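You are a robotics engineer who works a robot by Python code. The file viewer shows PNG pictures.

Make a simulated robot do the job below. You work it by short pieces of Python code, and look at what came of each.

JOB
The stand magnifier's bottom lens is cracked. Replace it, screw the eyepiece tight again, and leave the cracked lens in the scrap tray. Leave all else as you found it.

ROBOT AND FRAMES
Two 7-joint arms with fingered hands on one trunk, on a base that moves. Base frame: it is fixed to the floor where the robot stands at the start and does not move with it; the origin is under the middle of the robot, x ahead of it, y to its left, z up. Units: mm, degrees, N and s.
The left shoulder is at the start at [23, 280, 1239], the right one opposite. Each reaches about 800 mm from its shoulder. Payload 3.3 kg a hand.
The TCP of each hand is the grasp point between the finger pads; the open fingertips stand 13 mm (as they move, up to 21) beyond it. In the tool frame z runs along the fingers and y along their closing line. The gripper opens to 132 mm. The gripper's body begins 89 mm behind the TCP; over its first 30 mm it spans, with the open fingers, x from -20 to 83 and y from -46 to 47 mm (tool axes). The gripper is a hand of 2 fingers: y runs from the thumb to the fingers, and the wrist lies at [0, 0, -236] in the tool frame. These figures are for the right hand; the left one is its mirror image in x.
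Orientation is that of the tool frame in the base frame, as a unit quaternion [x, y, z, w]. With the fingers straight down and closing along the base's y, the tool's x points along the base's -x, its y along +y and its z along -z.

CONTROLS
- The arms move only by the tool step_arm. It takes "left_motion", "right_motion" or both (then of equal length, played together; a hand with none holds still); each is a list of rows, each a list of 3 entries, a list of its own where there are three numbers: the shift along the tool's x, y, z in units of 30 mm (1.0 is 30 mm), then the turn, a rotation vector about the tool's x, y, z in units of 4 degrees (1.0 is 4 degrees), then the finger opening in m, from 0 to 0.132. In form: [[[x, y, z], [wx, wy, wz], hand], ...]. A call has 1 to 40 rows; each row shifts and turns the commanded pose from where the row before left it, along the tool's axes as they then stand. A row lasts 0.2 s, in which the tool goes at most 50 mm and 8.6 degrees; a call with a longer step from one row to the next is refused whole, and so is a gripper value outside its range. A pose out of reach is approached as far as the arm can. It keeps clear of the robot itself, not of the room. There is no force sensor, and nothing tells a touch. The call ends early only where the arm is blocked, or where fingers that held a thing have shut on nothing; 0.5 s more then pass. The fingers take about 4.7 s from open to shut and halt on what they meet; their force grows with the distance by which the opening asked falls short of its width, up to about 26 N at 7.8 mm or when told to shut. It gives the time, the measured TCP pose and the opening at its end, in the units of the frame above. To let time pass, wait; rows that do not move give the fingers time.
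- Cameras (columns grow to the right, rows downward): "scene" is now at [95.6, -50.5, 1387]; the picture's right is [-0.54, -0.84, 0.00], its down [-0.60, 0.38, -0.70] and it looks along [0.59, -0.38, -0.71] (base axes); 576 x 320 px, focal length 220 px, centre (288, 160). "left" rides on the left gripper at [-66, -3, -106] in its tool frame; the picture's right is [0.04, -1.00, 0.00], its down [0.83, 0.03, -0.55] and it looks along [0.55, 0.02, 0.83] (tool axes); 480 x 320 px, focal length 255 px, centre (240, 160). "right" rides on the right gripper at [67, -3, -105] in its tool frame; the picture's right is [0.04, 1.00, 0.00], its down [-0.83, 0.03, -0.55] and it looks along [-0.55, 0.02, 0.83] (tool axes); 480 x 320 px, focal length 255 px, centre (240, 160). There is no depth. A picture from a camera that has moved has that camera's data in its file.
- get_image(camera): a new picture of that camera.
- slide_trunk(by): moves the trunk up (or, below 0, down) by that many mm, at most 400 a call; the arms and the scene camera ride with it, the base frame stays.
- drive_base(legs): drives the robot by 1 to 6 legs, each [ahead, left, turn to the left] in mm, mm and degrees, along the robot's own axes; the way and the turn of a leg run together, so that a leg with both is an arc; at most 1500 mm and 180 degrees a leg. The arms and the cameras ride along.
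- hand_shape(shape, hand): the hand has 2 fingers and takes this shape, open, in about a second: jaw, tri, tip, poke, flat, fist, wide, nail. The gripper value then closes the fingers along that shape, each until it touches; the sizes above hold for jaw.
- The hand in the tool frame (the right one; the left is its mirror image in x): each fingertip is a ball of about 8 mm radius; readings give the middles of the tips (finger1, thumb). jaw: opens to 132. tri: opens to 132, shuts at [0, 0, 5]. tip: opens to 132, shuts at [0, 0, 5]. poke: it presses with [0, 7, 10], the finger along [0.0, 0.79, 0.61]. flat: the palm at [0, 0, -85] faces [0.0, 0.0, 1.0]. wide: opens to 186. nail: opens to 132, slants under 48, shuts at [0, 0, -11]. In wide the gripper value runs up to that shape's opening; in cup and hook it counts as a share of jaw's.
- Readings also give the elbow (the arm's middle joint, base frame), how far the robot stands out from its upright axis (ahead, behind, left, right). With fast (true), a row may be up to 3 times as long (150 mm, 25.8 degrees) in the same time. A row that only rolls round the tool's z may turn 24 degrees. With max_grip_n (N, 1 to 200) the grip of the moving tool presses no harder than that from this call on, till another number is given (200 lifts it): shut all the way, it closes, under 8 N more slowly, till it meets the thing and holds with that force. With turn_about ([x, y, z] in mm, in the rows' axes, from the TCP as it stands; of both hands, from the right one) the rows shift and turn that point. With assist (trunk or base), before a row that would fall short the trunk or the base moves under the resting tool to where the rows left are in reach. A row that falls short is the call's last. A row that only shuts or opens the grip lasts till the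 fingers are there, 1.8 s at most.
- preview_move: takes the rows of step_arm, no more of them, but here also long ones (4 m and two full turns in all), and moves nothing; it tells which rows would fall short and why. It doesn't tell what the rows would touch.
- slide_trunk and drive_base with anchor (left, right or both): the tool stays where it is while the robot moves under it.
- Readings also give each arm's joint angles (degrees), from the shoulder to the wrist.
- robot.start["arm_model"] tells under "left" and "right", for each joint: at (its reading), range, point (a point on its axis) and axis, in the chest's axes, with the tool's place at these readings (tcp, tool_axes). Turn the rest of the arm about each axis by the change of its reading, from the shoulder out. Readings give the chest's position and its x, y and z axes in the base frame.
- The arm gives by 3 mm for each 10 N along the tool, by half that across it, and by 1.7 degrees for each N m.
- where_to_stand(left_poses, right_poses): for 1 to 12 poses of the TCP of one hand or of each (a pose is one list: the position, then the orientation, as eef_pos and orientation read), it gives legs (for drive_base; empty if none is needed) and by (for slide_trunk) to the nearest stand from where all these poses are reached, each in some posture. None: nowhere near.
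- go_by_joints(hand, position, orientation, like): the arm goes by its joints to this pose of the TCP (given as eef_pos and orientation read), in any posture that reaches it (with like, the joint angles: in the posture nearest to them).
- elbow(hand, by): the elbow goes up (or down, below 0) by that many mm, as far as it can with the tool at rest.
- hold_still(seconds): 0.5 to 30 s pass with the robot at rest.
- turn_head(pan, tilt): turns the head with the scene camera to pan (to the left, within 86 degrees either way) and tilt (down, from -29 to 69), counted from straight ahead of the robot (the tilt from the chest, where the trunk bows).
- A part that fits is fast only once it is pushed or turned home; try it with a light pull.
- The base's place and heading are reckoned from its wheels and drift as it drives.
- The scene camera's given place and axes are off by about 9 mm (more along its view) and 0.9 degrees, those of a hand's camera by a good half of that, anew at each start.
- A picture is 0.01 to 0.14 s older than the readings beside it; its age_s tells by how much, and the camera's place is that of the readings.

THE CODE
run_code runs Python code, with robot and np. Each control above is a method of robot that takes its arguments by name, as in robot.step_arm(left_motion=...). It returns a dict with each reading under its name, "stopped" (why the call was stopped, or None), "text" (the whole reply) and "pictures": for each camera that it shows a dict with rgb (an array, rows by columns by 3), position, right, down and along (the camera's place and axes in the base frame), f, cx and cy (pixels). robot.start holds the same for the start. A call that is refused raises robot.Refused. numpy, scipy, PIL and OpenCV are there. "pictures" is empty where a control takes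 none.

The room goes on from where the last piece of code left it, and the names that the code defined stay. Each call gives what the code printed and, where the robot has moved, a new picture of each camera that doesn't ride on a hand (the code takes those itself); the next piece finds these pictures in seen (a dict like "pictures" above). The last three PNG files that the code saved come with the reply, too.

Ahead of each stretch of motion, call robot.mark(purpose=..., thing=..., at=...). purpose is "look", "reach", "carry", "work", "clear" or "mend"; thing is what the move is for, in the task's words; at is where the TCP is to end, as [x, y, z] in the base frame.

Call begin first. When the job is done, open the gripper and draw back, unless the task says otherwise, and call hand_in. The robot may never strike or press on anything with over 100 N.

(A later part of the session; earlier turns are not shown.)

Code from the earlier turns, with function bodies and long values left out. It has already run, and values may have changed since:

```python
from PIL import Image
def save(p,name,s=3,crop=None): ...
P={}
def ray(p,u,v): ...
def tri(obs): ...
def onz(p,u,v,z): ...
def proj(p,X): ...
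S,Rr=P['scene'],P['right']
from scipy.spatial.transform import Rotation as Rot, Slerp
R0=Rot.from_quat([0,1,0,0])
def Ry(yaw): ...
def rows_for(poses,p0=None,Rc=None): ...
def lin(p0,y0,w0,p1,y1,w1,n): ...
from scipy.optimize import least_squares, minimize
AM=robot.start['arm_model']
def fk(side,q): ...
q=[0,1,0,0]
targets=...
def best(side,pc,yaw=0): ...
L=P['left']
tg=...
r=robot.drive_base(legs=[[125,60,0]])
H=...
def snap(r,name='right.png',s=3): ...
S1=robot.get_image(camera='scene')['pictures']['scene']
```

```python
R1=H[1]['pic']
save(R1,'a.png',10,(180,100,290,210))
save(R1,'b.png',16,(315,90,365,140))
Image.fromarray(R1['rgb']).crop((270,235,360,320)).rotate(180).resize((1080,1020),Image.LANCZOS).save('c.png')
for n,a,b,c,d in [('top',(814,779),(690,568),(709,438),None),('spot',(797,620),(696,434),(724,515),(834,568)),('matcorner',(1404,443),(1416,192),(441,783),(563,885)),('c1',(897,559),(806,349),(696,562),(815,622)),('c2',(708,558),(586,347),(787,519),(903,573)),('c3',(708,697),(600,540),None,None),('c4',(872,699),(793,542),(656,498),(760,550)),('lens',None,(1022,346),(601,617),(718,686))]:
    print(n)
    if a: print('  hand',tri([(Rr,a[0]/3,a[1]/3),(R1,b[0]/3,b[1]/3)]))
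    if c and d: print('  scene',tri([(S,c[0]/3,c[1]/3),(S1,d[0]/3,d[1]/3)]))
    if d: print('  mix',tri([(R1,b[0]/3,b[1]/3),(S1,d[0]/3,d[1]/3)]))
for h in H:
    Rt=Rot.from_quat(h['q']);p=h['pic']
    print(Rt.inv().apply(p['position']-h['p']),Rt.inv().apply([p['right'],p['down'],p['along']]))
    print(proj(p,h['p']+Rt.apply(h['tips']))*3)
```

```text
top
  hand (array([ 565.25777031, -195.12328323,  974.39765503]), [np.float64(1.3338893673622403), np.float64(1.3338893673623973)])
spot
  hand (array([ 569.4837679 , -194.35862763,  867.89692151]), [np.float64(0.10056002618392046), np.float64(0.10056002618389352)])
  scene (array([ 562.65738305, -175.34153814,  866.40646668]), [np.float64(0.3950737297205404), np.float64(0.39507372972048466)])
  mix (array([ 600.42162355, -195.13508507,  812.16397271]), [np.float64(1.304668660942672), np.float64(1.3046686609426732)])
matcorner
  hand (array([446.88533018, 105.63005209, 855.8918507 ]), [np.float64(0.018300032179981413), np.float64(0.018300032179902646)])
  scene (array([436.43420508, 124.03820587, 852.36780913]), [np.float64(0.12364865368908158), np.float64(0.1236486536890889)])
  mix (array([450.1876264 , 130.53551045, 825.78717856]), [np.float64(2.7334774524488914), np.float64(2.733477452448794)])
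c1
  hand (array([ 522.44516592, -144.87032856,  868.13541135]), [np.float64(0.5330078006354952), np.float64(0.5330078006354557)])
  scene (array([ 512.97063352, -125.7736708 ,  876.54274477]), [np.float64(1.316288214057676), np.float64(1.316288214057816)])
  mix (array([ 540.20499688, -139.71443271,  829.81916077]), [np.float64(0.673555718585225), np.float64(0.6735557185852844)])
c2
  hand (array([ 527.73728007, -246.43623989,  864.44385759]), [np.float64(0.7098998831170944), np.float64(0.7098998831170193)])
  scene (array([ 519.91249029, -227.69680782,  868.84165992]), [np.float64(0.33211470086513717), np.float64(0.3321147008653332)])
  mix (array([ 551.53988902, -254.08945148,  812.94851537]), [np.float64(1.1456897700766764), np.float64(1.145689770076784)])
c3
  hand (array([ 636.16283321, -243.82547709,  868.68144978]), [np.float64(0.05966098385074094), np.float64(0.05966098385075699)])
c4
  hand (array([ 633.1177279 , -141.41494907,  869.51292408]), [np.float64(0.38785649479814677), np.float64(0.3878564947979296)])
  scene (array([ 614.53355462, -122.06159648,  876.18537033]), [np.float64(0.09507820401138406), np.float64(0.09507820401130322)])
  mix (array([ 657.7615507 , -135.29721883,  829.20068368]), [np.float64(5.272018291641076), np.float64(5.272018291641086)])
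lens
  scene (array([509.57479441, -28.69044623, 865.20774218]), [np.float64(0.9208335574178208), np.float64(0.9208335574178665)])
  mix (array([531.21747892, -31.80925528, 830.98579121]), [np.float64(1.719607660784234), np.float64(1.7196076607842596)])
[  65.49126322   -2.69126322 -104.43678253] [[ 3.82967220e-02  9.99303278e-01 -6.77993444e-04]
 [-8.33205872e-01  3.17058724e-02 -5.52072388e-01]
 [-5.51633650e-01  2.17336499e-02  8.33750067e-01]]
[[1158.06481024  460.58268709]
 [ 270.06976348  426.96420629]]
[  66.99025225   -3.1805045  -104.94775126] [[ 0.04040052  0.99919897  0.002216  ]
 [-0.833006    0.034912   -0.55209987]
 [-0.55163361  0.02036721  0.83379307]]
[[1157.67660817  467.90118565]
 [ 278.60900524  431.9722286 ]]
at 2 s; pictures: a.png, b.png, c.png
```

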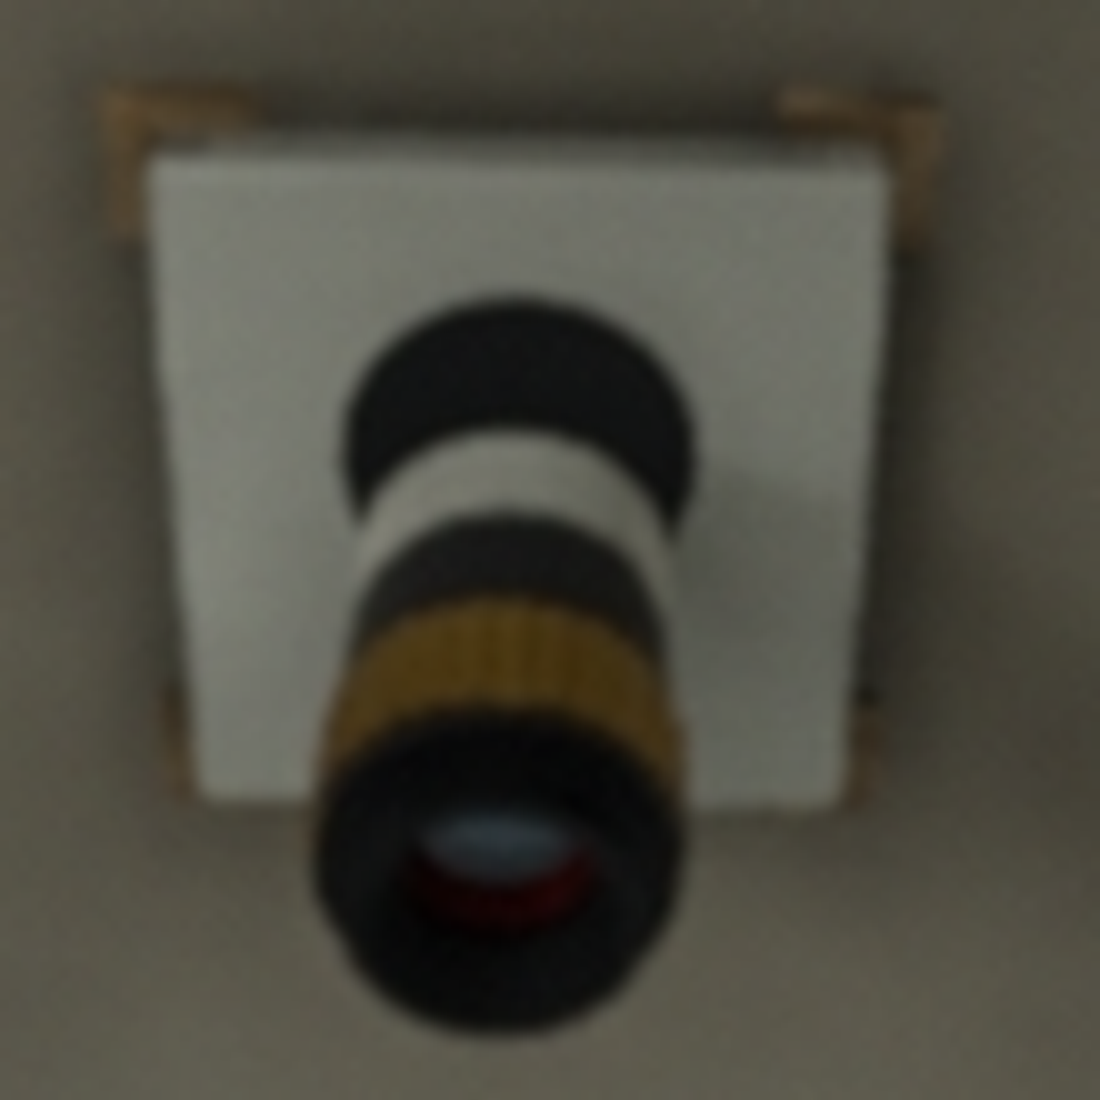

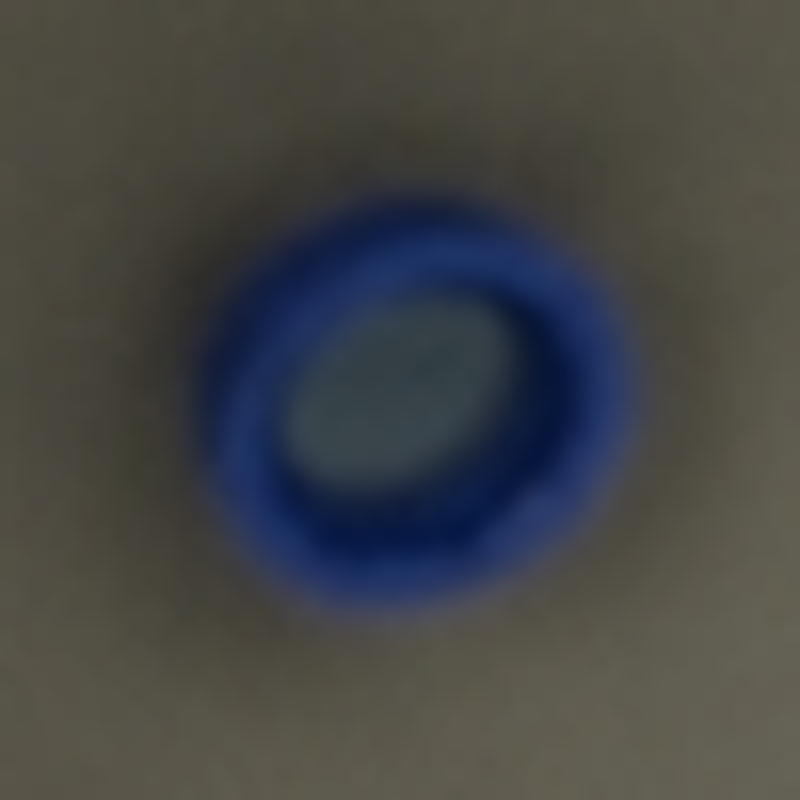

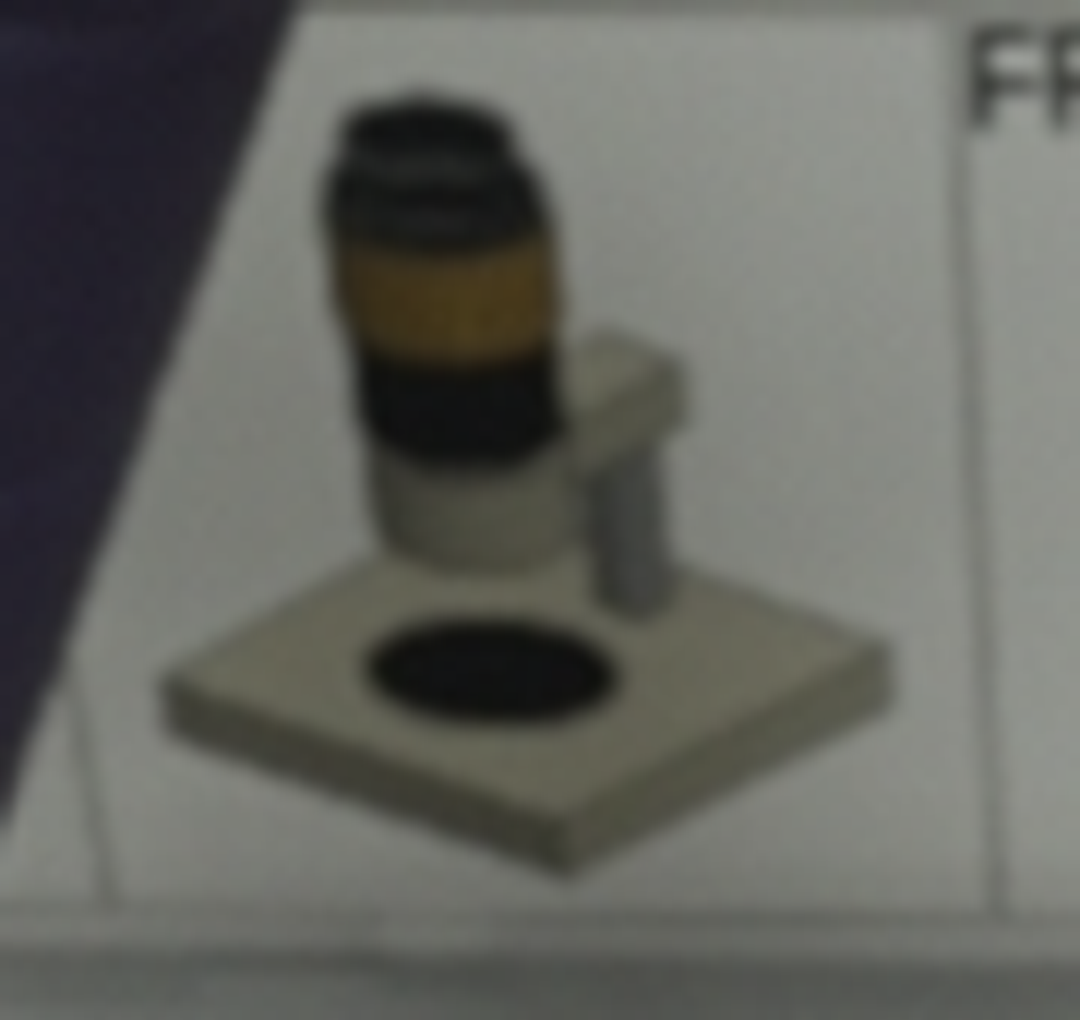

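```python
last=r
cmd={'p':np.array([447.6,-187.6,1086.1]),'R':Ry(-0.15),'w':132.0,'yaw':-0.15}
def show(r):
    e=(Rot.from_quat(r['right_orientation'])*R0.inv()).as_euler('zyx',degrees=True)
    print('t',r['time'],'stop',r['stopped'],'pos',r['right_eef_pos'],'cmd',np.round(cmd['p'],1),'yaw/tilt',np.round(e,2),'cmdyaw',round(cmd['yaw'],1),'w',r['right_width'],'tips',r['right_fingertips'],'q',r['right_joint angles'])
def play(poses,yaw,**kw):
    global last
    r=robot.step_arm(right_motion=rows_for(poses),**kw)
    cmd.update(p=np.array(poses[-1][0],float),R=poses[-1][1],w=poses[-1][2],yaw=yaw)
    last=r;show(r)
    extra=[l for l in r['text'].split('\n') if not l.startswith(('time','left_','right_','trunk','robot x','stands','chest','head'))]
    if extra: print(extra)
    return r
def go(p=None,yaw=None,w=None,n=None,v=25,wv=8,**kw):
    p=cmd['p'] if p is None else np.array(p,float); yaw=cmd['yaw'] if yaw is None else yaw; w=cmd['w'] if w is None else w
    if n is None: n=int(max(1,np.ceil(np.linalg.norm(p-cmd['p'])/v),np.ceil(abs(yaw-cmd['yaw'])/wv)))
    return play(lin(cmd['p'],cmd['yaw'],cmd['w'],p,yaw,w,n),yaw,**kw)
def snap(name='right.png',s=3):
    r=last
    p=robot.get_image(camera='right')['pictures']['right']
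    H.append({'pic':p,'p':np.array(r['right_eef_pos']),'q':np.array(r['right_orientation']),'tips':r['right_fingertips'],'cp':cmd['p'].copy(),'cR':cmd['R']})
    save(p,name,s); print('H index',len(H)-1,'cam in cmd frame',np.round(cmd['R'].inv().apply(p['position']-cmd['p']),2),np.round(cmd['R'].inv().apply(p['along']),4),np.round(cmd['R'].inv().apply(p['right']),4)); return p
robot.mark(purpose='reach',thing='eyepiece',at=[567,-191,955])
go([515,-190,1052],-35,108); snap('a.png')
go([566,-191,1020],-72,84); snap('b.png')
```

```text
t 4.2 stop None pos [513.8, -188.5, 1055.3] cmd [ 515. -190. 1052.] yaw/tilt [-34.91  -0.18  -0.18] cmdyaw -35 w 109.5 tips [[-0.3, 61.6, 6.3], [0.0, -62.2, 5.1]] q [129.0, 28.7, -119.5, 104.4, -72.7, 29.1, 106.4]
["right joints allow a turn about the tool's z of: [70.0, -280.0]"]
H index 2 cam in cmd frame [  68.92   -0.77 -106.1 ] [-0.5544  0.0251  0.8319] [ 0.0434  0.9991 -0.0012]
t 5.7 stop None pos [564.5, -189.6, 1022.2] cmd [ 566. -191. 1020.] yaw/tilt [-7.186e+01  1.600e-01 -3.000e-02] cmdyaw -72 w 78.5 tips [[0.4, 43.7, 4.8], [-0.1, -47.5, 4.2]] q [120.1, 23.8, -120.0, 87.5, -73.9, 27.1, 132.5]
["right joints allow a turn about the tool's z of: [40.0, -310.0]"]
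H index 3 cam in cmd frame [  67.83   -4.25 -107.8 ] [-0.5502  0.0222  0.8347] [0.0419 0.9991 0.001 ]
at 6 s; pictures: scene, a.png, b.png
```

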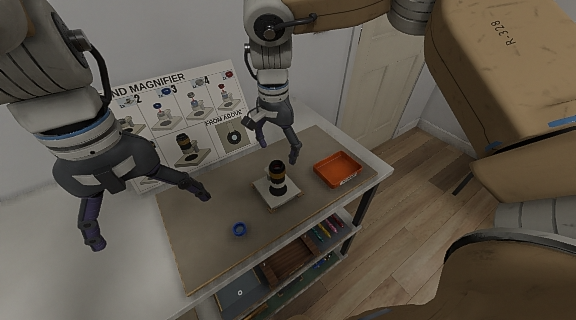

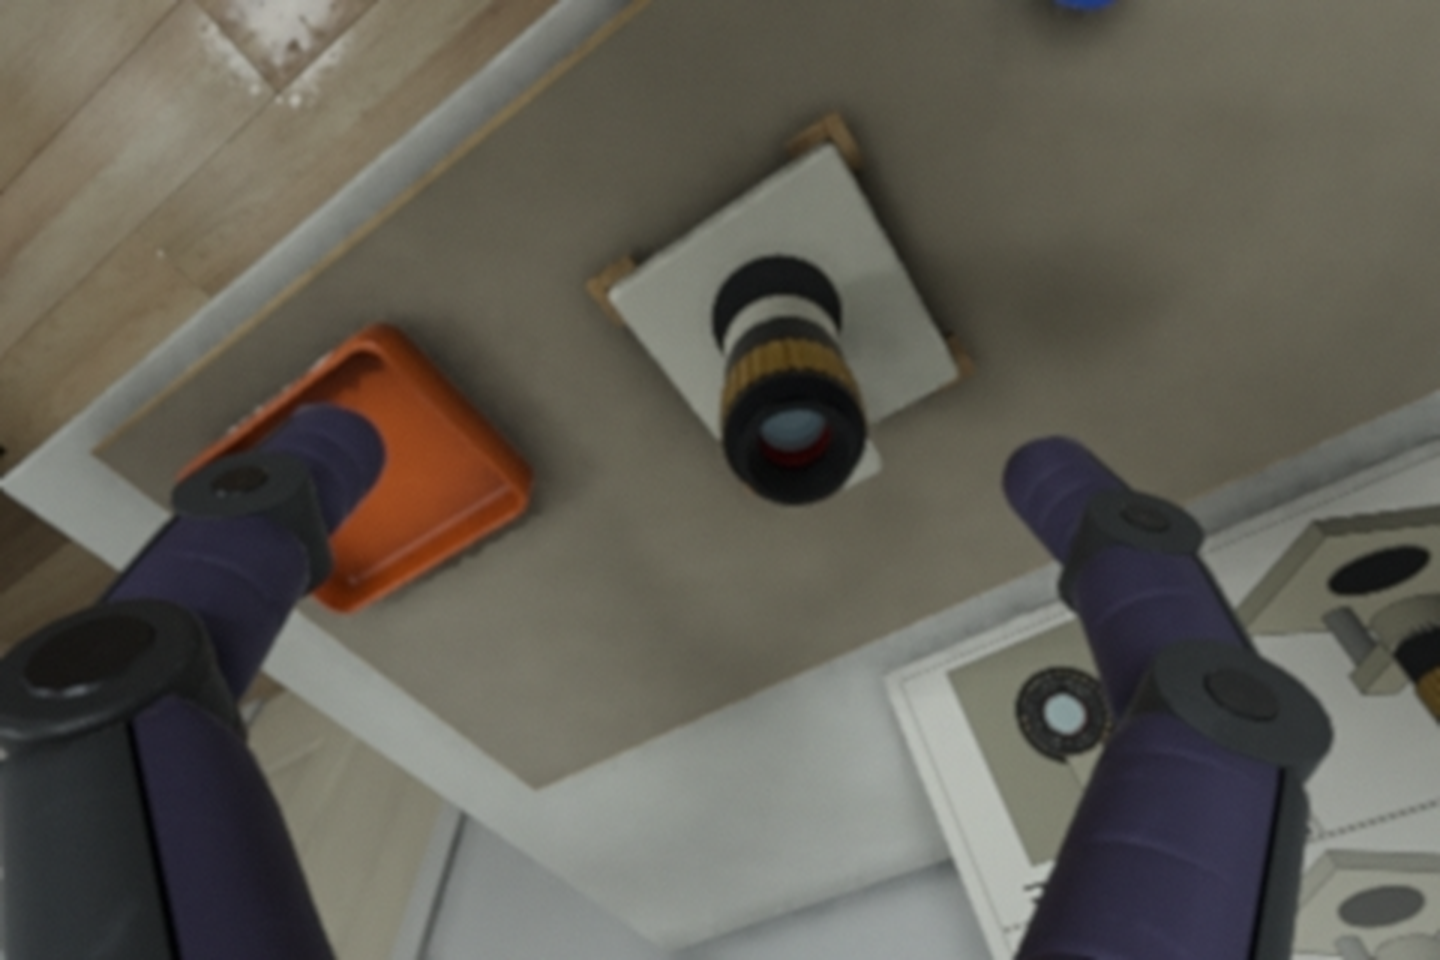

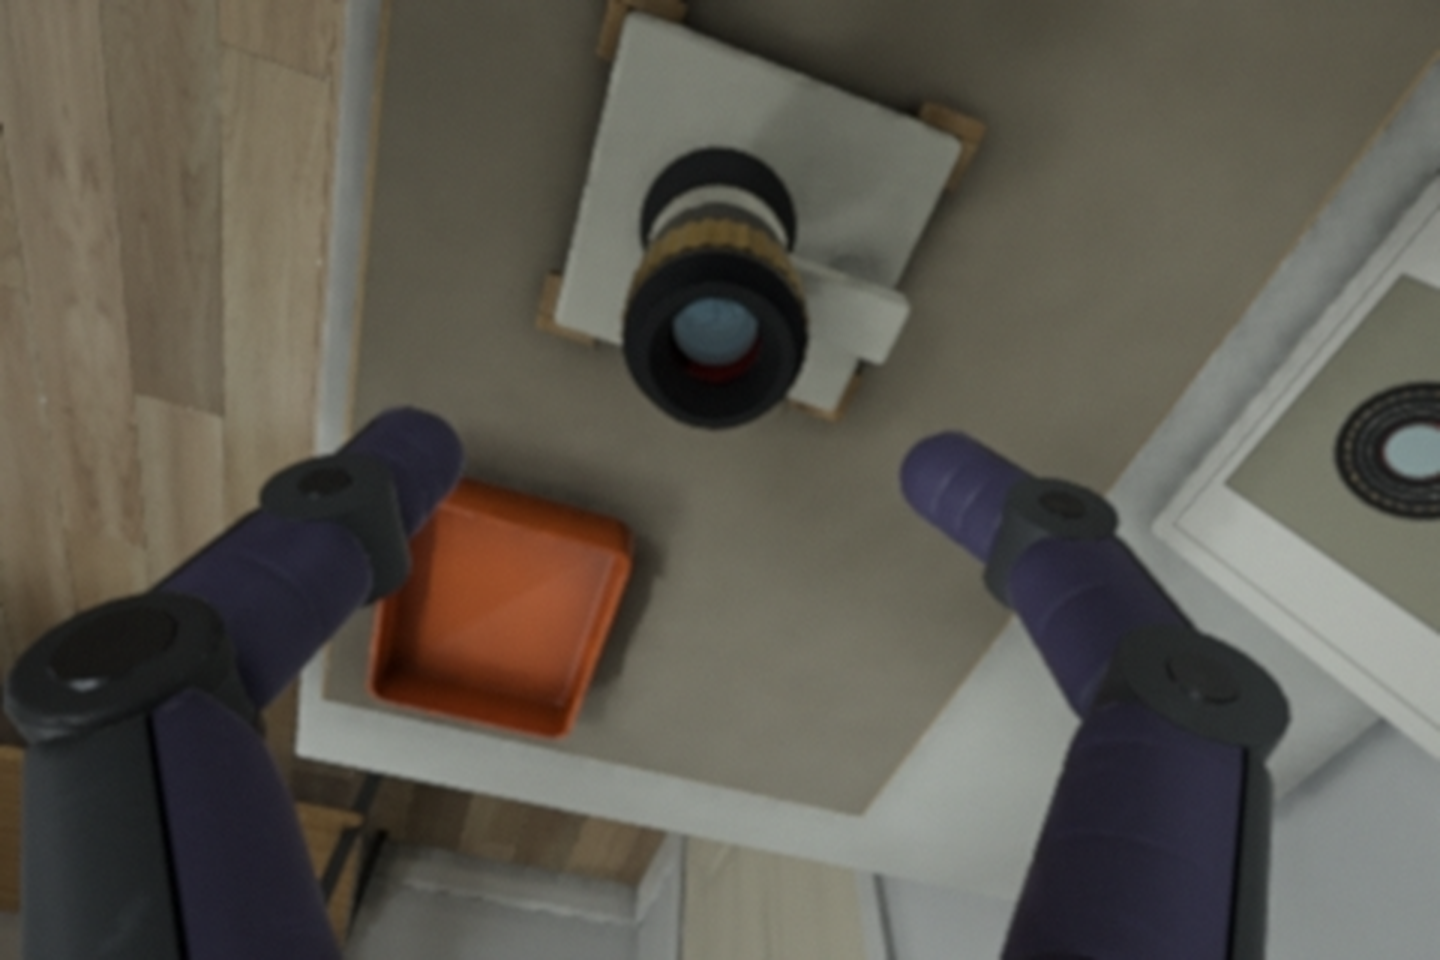

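```python
import cv2
from scipy.ndimage import map_coordinates, gaussian_filter
from PIL import ImageDraw
OBS={'c1':{0:(897,559),1:(806,350),2:(830,144),3:(630,12)},
'c2':{0:(708,558),1:(585,347),2:(609,295),3:(556,322)},
'c3':{0:(708,697),1:(600,540),3:(835,411)},
'c4':{0:(872,699),1:(793,542),2:(959,376),3:(961,145)},
'mFR':{2:(91,451),3:(324,699)},'mBR':{0:(357,799),2:(536,790),3:(862,815)},
'mFL':{0:(1404,443),1:(1416,192)},
'tFR':{0:(74,385),2:(0,486),3:(298,752)},
'card':{0:(732,843),1:(648,738),2:(947,672),3:(1225,484)},
'eye':{0:(796,907),1:(719,804),2:(1064,714),3:(1415,452)}}
TIPS={1:((1121,492),(259,456)),2:((1053,486),(332,456)),3:((950,479),(411,458))}
def corr(p,c,e=None):
    M=np.stack([p['right'],p['down'],p['along']],1); M=Rot.from_matrix(M).as_matrix()
    pos=p['position']+M@c[:3]; M2=M@Rot.from_rotvec(np.radians(c[3:6])).as_matrix()
    if e is not None:
        pos=pos+e[:3]; M2=Rot.from_rotvec(np.radians(e[3:6])).as_matrix()@M2
    q=dict(p);q.update(position=pos,right=M2[:,0],down=M2[:,1],along=M2[:,2]);return q
CT={'position':np.array([66.8,-3,-105.]),'right':np.array([.041,.9992,0]),'down':np.array([-.833,.034,-.552]),'along':np.array([-.5516,.0226,.8338]),'f':255.3,'cx':240.,'cy':160.}
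names=list(OBS)
X0=np.array([tri([(H[i]['pic'],u/3,v/3) for i,(u,v) in OBS[n].items()])[0] for n in names])
def res(x,wt):
    c=x[:6];E=x[6:30].reshape(4,6);X=x[30:].reshape(-1,3)
    cams=[corr(H[i]['pic'],c,E[i]) for i in range(4)]
    out=[c[:3]/4,c[3:]/0.5,(E[1:]/[.4,.4,.4,.08,.08,.08]).ravel(),E[0]/[4,4,.4,.08,.08,.5]]
    for n,Xn in zip(names,X):
        for i,uv in OBS[n].items(): out.append((proj(cams[i],Xn)-np.array(uv)/3)/0.5)
    out.append((X[1:4,2]-X[0,2])/0.2);out.append((X[5:7,2]-X[4,2])/0.2)
    for i,t in TIPS.items(): out.append(wt*((proj(corr(CT,c),H[i]['tips'])-np.array(t)/3)/2).ravel())
    return np.concatenate(out)
for wt in [0,1]:
    s=least_squares(res,np.r_[np.zeros(30),X0.ravel()],args=(wt,))
    sd=np.sqrt(np.diag(np.linalg.inv(s.jac.T@s.jac)))
    print(wt,s.cost,np.round(s.x[:6],2),np.round(sd[:6],2));print(np.round(s.x[6:30].reshape(4,6),2))
    for n,Xn in zip(names,s.x[30:].reshape(-1,3)): print(n,np.round(Xn,1))
    for i,t in TIPS.items(): print(np.round(proj(corr(CT,s.x[:6]),H[i]['tips'])*3).ravel(),t)
CAL=s.x[:6]
save(H[3]['pic'],'a.png',10,(190,40,310,150))
save(H[2]['pic'],'b.png',10,(210,70,320,180))
save(H[3]['pic'],'c.png',5,(80,110,380,220))
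```

```text
0 14.765331692728546 [ 3.68 -2.98 -2.04  0.31  0.   -0.24] [1.9  2.83 3.52 0.15 0.28 0.4 ]
[[-1.01 -1.19 -0.1   0.01  0.04  0.11]
 [ 0.07  0.17 -0.22  0.04  0.03 -0.  ]
 [-0.27 -0.24  0.28 -0.08 -0.01 -0.04]
 [ 0.21  0.08  0.04 -0.   -0.02  0.04]]
c1 [ 520.3 -140.3  861.1]
c2 [ 523.3 -242.8  861.1]
c3 [ 635.1 -240.2  861.1]
c4 [ 631.6 -137.2  861.2]
mFR [ 456.5 -504.   845.3]
mBR [ 776.  -495.4  845.3]
mFL [442.3 117.2 845.3]
tFR [ 443.7 -571.6  836.2]
card [ 809.  -216.1  852.8]
eye [ 827.  -167.9  890.4]
[1127.  490.  261.  452.] ((1121, 492), (259, 456))
[1054.  483.  332.  458.] ((1053, 486), (332, 456))
[955. 481. 418. 464.] ((950, 479), (411, 458))
1 16.45577112995381 [ 4.29 -2.96 -2.34  0.31 -0.03 -0.29] [0.76 0.54 0.85 0.14 0.21 0.26]
[[-1.15 -1.42 -0.09  0.01  0.04  0.1 ]
 [ 0.08  0.14 -0.22  0.03  0.03 -0.  ]
 [-0.26 -0.27  0.27 -0.08 -0.01 -0.04]
 [ 0.19  0.14  0.04  0.   -0.01  0.04]]
c1 [ 520.5 -140.   860.6]
c2 [ 523.5 -242.8  860.5]
c3 [ 635.6 -240.1  860.6]
c4 [ 632.  -136.8  860.6]
mFR [ 456.6 -504.8  844.9]
mBR [ 776.9 -495.8  844.9]
mFL [442.1 117.7 844.9]
tFR [ 443.8 -572.3  836. ]
card [ 809.8 -215.9  852.3]
eye [ 827.8 -167.6  889.9]
[1123.  490.  259.  451.] ((1121, 492), (259, 456))
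[1050.  484.  330.  457.] ((1053, 486), (332, 456))
[951. 481. 416. 464.] ((950, 479), (411, 458))
at 6 s; pictures: a.png, b.png, c.png
```

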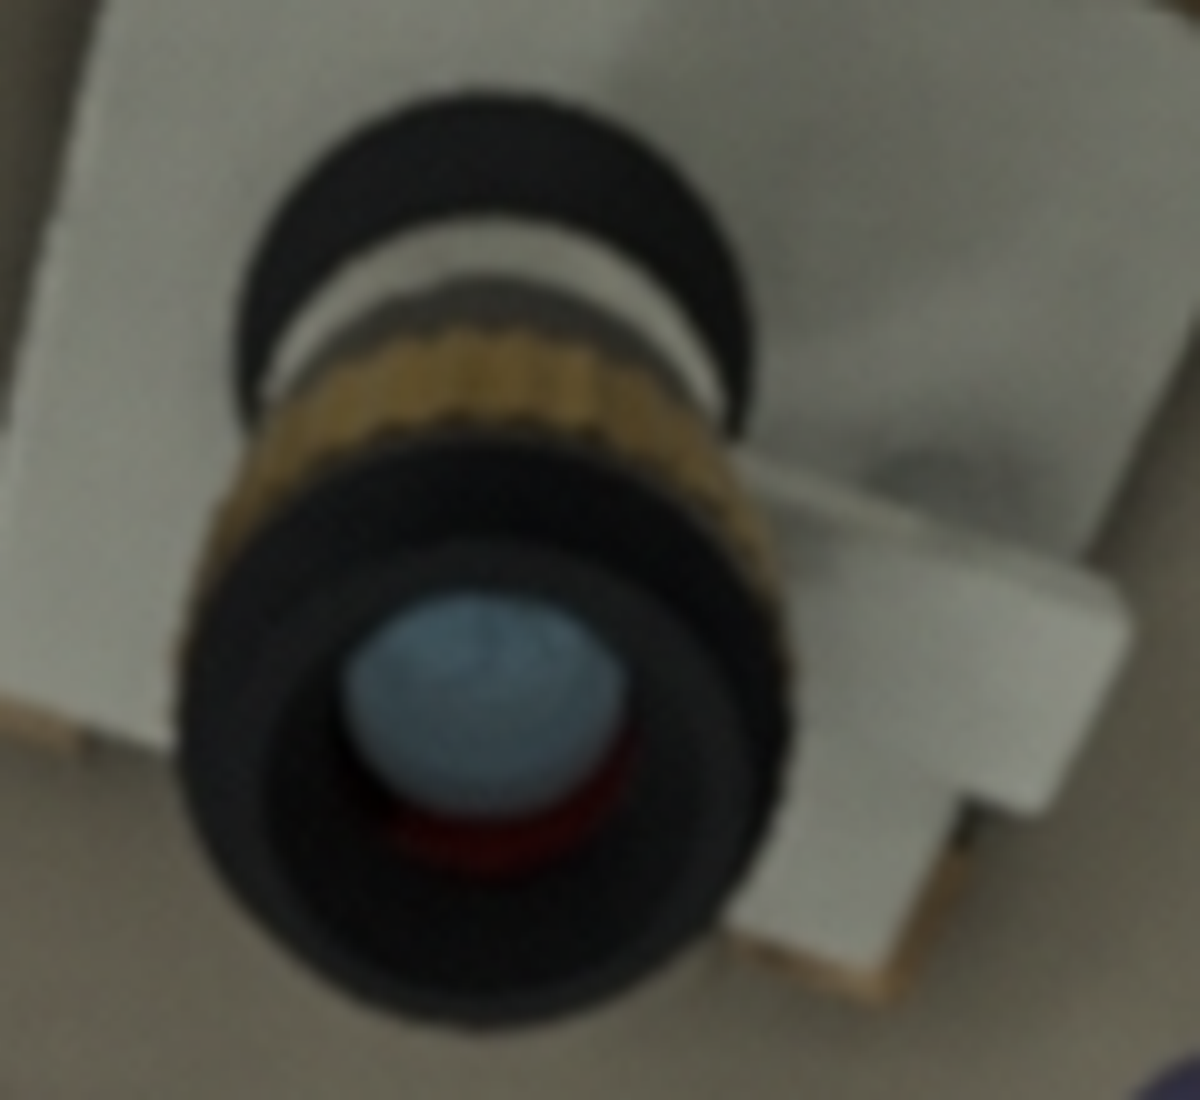

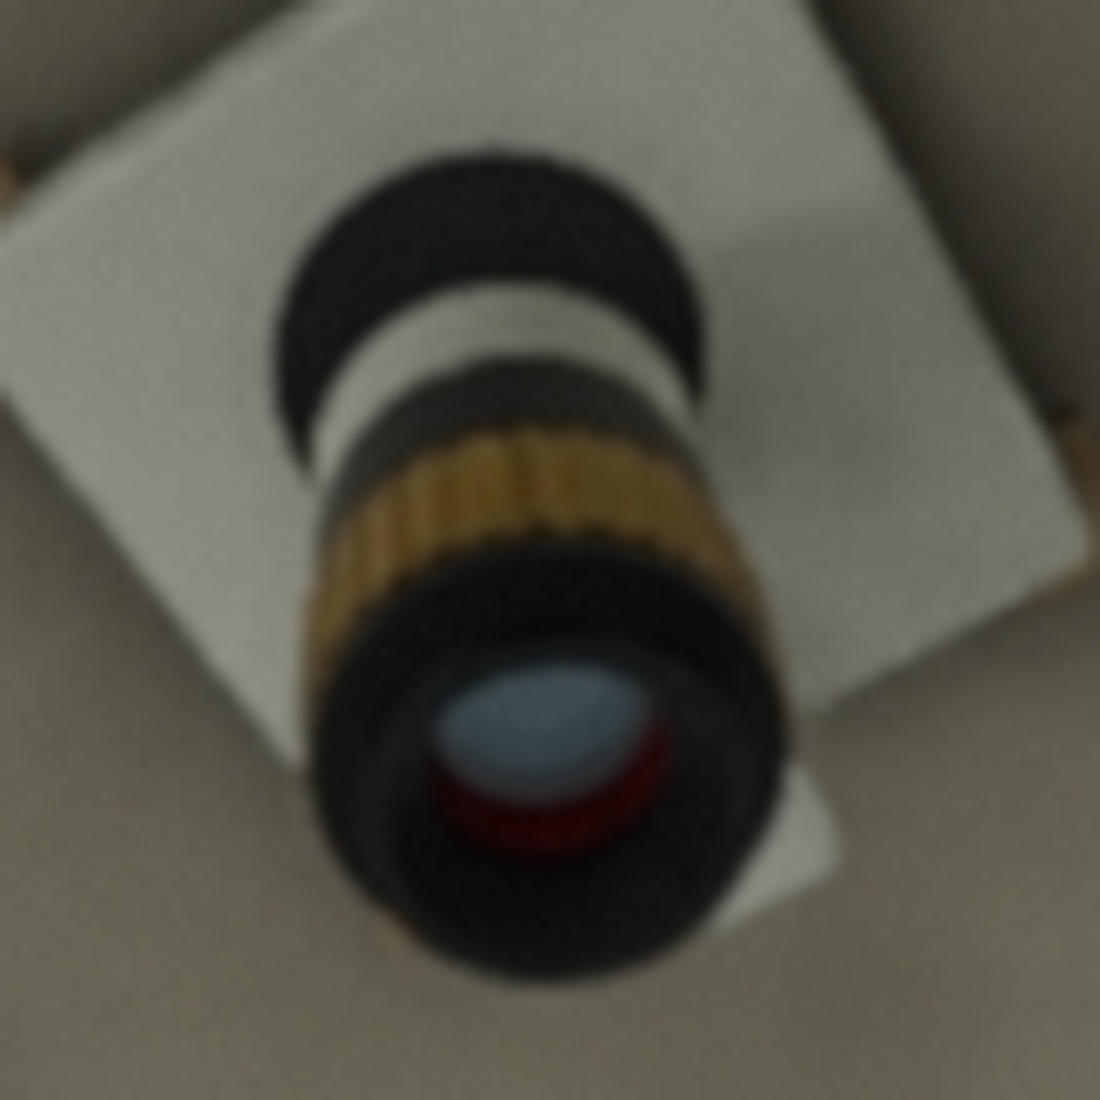

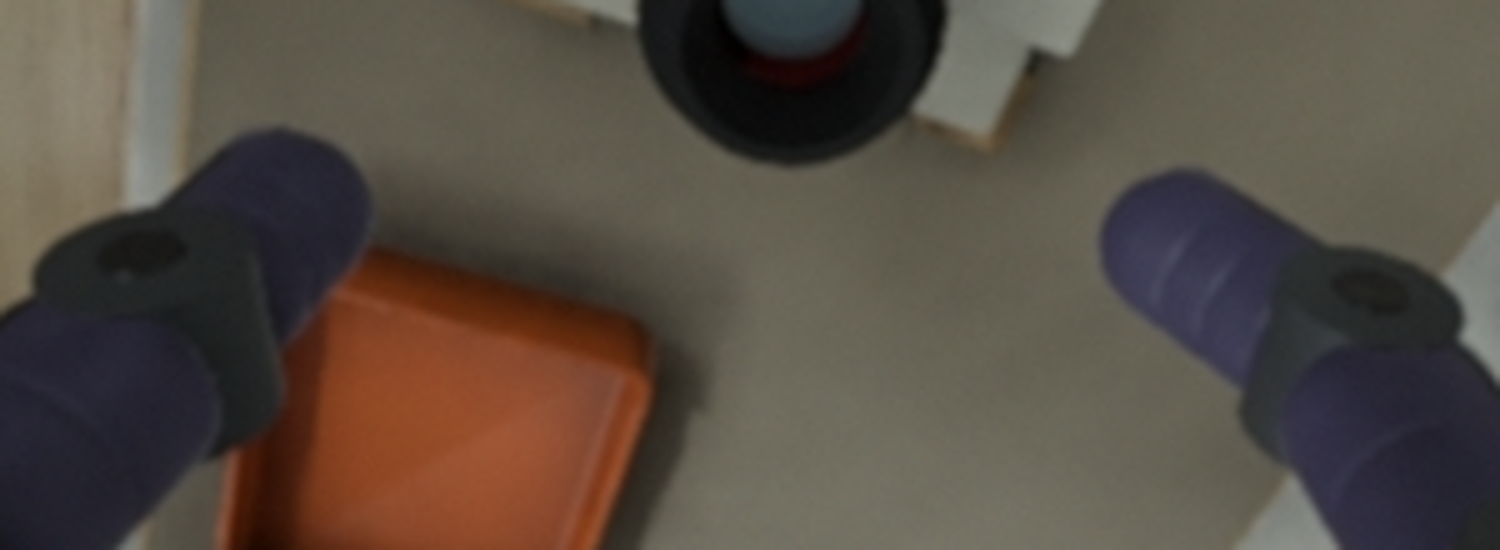

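```python
E0=s.x[6:30].reshape(4,6).copy()
EE={i:E0[i] for i in range(4)}
def cam(i): return corr(H[i]['pic'],CAL,EE.get(i))
def circ(c,r,a): 
    a=np.radians(a);return np.array(c,float)+r*np.stack([np.cos(a),np.sin(a),0*a],1)
def overlay(p,curves,name,s=8,crop=None,gamma=0.7):
    pts=[proj(p,c) for c in curves]
    if crop is None:
        al=np.vstack(pts);crop=(int(max(0,al[:,0].min()-15)),int(max(0,al[:,1].min()-15)),int(min(p['rgb'].shape[1],al[:,0].max()+15)),int(min(320,al[:,1].max()+15)))
    im=Image.fromarray((255*(p['rgb']/255.)**gamma).astype(np.uint8)).crop(crop);im=im.resize((im.width*s,im.height*s),Image.BICUBIC)
    d=ImageDraw.Draw(im);cols=['red','lime','yellow','cyan','magenta','white','orange']
    for k,pp in enumerate(pts):
        for u,v in (pp-crop[:2])*s: d.ellipse([u-1.2,v-1.2,u+1.2,v+1.2],fill=cols[k%7])
    if name: im.save(name)
    print('crop',crop,s)
    return im
def chan(p,k):
    a=p['rgb'].astype(float)
    g={'g':a.mean(2),'y':a[...,0]-a[...,2],'b':a[...,2]-a[...,0],'r':a[...,0]-a[...,1]}[k]
    return gaussian_filter(g,0.6)
def edges(p,c,r,arcs,k,pol,win=3,step=5):
    # pol=+1: channel grows outward
    a0=np.degrees(np.arctan2(*(p['position'][:2]-c[:2])[::-1]))
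    a=np.concatenate([np.arange(x,y+.1,step) for x,y in arcs])+a0
    uv=proj(p,circ(c,r,a));t=proj(p,circ(c,r,a+.5))-uv;t/=np.linalg.norm(t,axis=1)[:,None]
    n=np.stack([t[:,1],-t[:,0]],1);n*=np.sign(((uv-proj(p,c))*n).sum(1))[:,None]
    g=chan(p,k);ss=np.arange(-win,win+.01,.1);out=[]
    for q,m in zip(uv,n):
        if not(3<q[0]<g.shape[1]-3 and 3<q[1]<317): continue
        xy=q+ss[:,None]*m;v=map_coordinates(g,[xy[:,1]-.5,xy[:,0]-.5],order=3,prefilter=False);dv=np.gradient(v)*pol;j=dv.argmax()
        if 1<j<len(ss)-2 and dv[j]>0.08: out.append(xy[j])
    return np.array(out).reshape(-1,2)
def cres(p,c,r,uv):
    if len(uv)==0: return np.zeros(0)
    d=p['along']+np.outer((uv[:,0]-p['cx'])/p['f'],p['right'])+np.outer((uv[:,1]-p['cy'])/p['f'],p['down'])
    t=(c[2]-p['position'][2])/d[:,2];X=p['position']+d*t[:,None]
    return (np.linalg.norm(X[:,:2]-c[:2],axis=1)-r)*p['f']/t
def fit(xy,specs,cams,wins=(3,2,1.5),fixxy=False):
    # spec: name,z,r,arcs,chan,pol,sz,sr
    x0=np.r_[xy,np.array([[s[1],s[2]] for s in specs]).ravel()].astype(float);x=x0.copy()
    sg=np.r_[[.001,.001] if fixxy else [50,50],np.array([[s[6],s[7]] for s in specs]).ravel()]
    for w in wins:
        D=[(p,j,edges(p,np.r_[x[:2],x[2+2*j]],x[3+2*j],s[3],s[4],s[5],w)) for j,s in enumerate(specs) for p in cams]
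        f=lambda x:np.concatenate([cres(p,np.r_[x[:2],x[2+2*j]],x[3+2*j],uv)/.4 for p,j,uv in D]+[(x-x0)/sg])
        so=least_squares(f,x,loss='soft_l1');x=so.x
    print('xy',np.round(x[:2],2),'rms px',round(np.sqrt(np.mean(so.fun**2))*.4,2),[(s[0],round(x[2+2*j],1),round(x[3+2*j],2),sum(len(d[2]) for d in D if d[1]==j)) for j,s in enumerate(specs)])
    return x
np.set_printoptions(suppress=True,legacy='1.25')
print('spot',tri([(cam(1),696/3,434/3),(cam(2),210+49,70+35.7),(cam(3),190+49.5,40+34.5)]))
print('top',tri([(cam(1),690/3,568/3),(cam(2),210+55.5,70+81),(cam(3),190+48.5,40+78.5)]))
print('arm',tri([(cam(2),210+84.5,70+86),(cam(3),190+113.5,40+62.5)]))
```

```text
spot (array([ 567.6599984 , -189.48825161,  859.71856584]), [0.8603066716462268, 0.44168758589578117, 1.0861852806780967])
top (array([ 567.79998817, -190.30155671,  964.7971005 ]), [1.1233572339163191, 0.8930302014450583, 0.513904018222875])
arm (array([ 624.0789766 , -178.35790475,  910.55081272]), [0.40925826149751876, 0.4092582614974095])
at 6 s; pictures: none, as the robot has not moved
```

```python
AX=np.array([567.7,-190.])
def zat(p,u,v,r,ax=None,far=False):
    ax=AX if ax is None else ax
    o,d=ray(p,u,v);e=o[:2]-ax;a=d[:2]@d[:2];b=2*e@d[:2];c=e@e-r*r
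    t=(-b+(1 if far else -1)*np.sqrt(b*b-4*a*c))/(2*a);return o[2]+t*d[2]
for v in [42.8,51.5,59.5,70.5]: print([round(zat(cam(1),231,100+v,r),1) for r in (20,21,22)])
for u,v in [(462,408),(470,485),(480,568),(487,668)]: print([round(zat(cam(0),210+u/8,160+v/8,r),1) for r in (20,21,22)])
specs=[('spot',860.5,25,[(-100,100)],'g',1,3,3),('holderbot',888,21,[(-60,60)],'g',-1,10,3),('epbot',911,20.5,[(-60,60)],'g',1,10,3),
('goldbot',930,21,[(-55,55)],'y',-1,10,3),('goldtop',950,20.5,[(-60,60)],'y',1,10,3),('top',968,16.5,[(155,205)],'g',1,10,3)]
cams=[cam(i) for i in range(4)]
x=fit(AX,specs,cams,wins=(3,3,2,1.5))
a=np.arange(0,360,6)
for i,n in [(0,'a.png'),(2,'b.png'),(3,'c.png')]:
    overlay(cam(i),[circ(np.r_[x[:2],x[2+2*j]],x[3+2*j],a) for j in range(len(specs))],n)
```

```text
[889.8, 891.6, 893.3]
[912.4, 914.0, 915.6]
[931.0, 932.6, 934.1]
[953.9, 955.3, 956.7]
[891.2, 892.3, 893.3]
[912.1, 913.0, 913.9]
[932.6, 933.5, 934.3]
[955.1, 955.9, 956.7]
xy [ 567.46 -189.92] rms px 0.22 [('spot', 864.1, 26.34, 164), ('holderbot', 893.1, 21.11, 100), ('epbot', 912.8, 20.6, 100), ('goldbot', 935.7, 22.08, 92), ('goldtop', 956.1, 21.61, 100), ('top', 966.8, 19.21, 44)]
crop (235, 181, 301, 282) 8
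crop (222, 70, 303, 183) 8
crop (193, 34, 283, 157) 8
at 6 s; pictures: a.png, b.png, c.png
```

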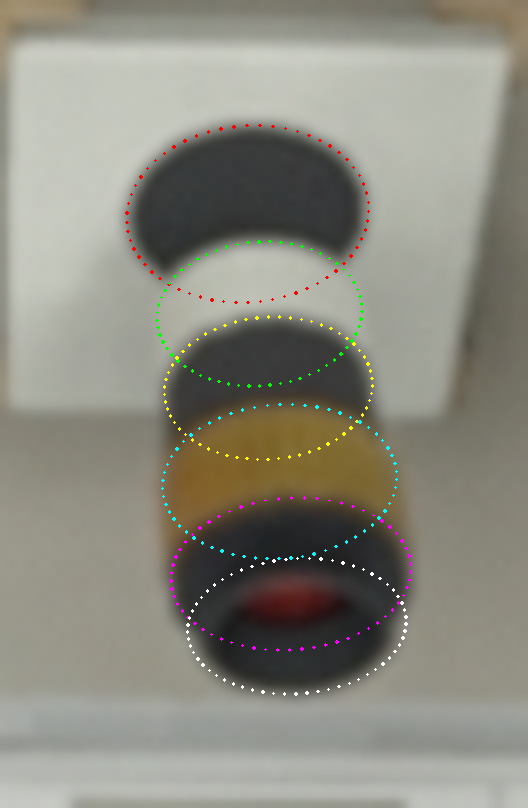

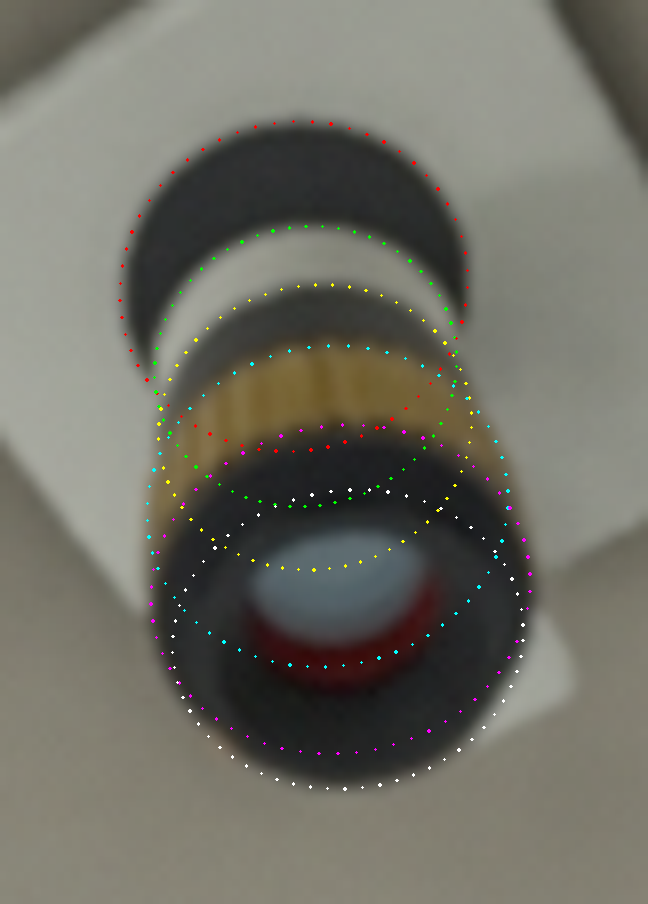

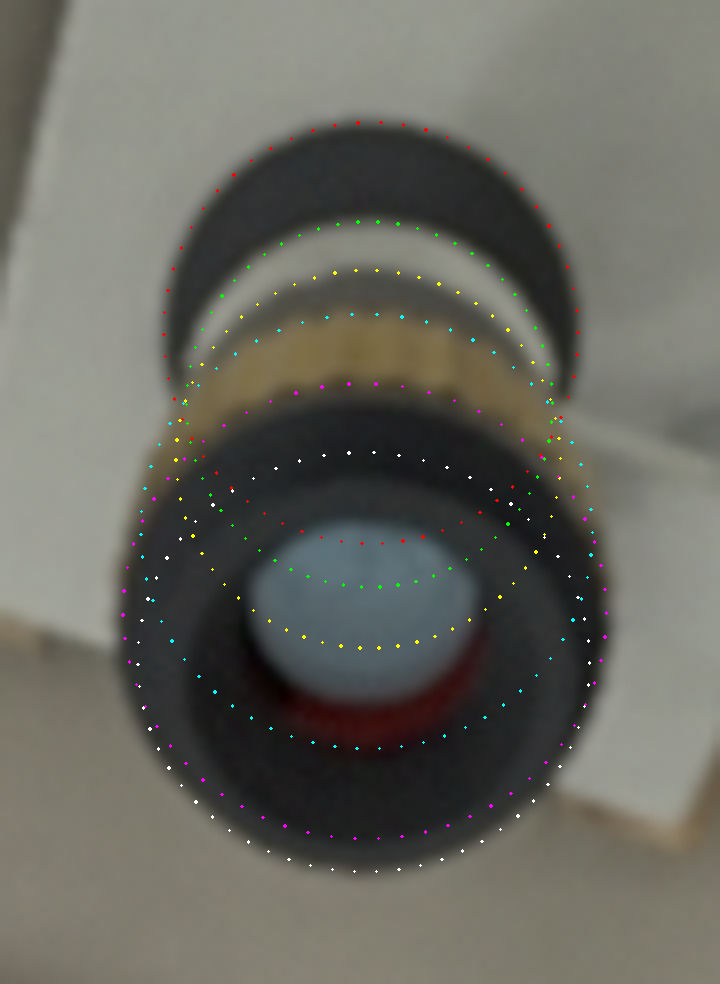

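```python
AX=np.array([567.5,-189.9])
cmd['p']=cmd['p']+np.array([-1.0,1.4,2.0])
robot.mark(purpose='reach',thing='eyepiece',at=[567.5,-189.9,951])
go([*AX,951],-100,64,n=5); snap('a.png')
EP=[('spot',864,26.3,[(-90,90)],'g',1,.01,.01),('goldbot',935.7,22,[(-50,50)],'y',-1,1,.01),('goldtop',956,21.6,[(-55,55)],'y',1,1,.01)]
overlay(cam(4),[circ(np.r_[x[:2],x[2+2*j]],x[3+2*j],a) for j in range(len(specs))],'b.png',5)
```

```text
t 7.3 stop None pos [568.1, -187.6, 949.6] cmd [ 567.5 -189.9  951. ] yaw/tilt [-99.82  -0.01   0.16] cmdyaw -100 w 63.7 tips [[0.1, 40.3, 6.0], [-0.3, -40.7, 5.0]] q [108.9, 24.3, -118.5, 86.0, -70.1, 17.6, 160.7]
["right joints allow a turn about the tool's z of: [10.0, -340.0]"]
H index 4 cam in cmd frame [  68.87   -1.58 -103.6 ] [-0.5512  0.0224  0.834 ] [0.0418 0.9991 0.0009]
crop (168, 54, 288, 234) 5
at 7 s; pictures: scene, a.png, b.png
```

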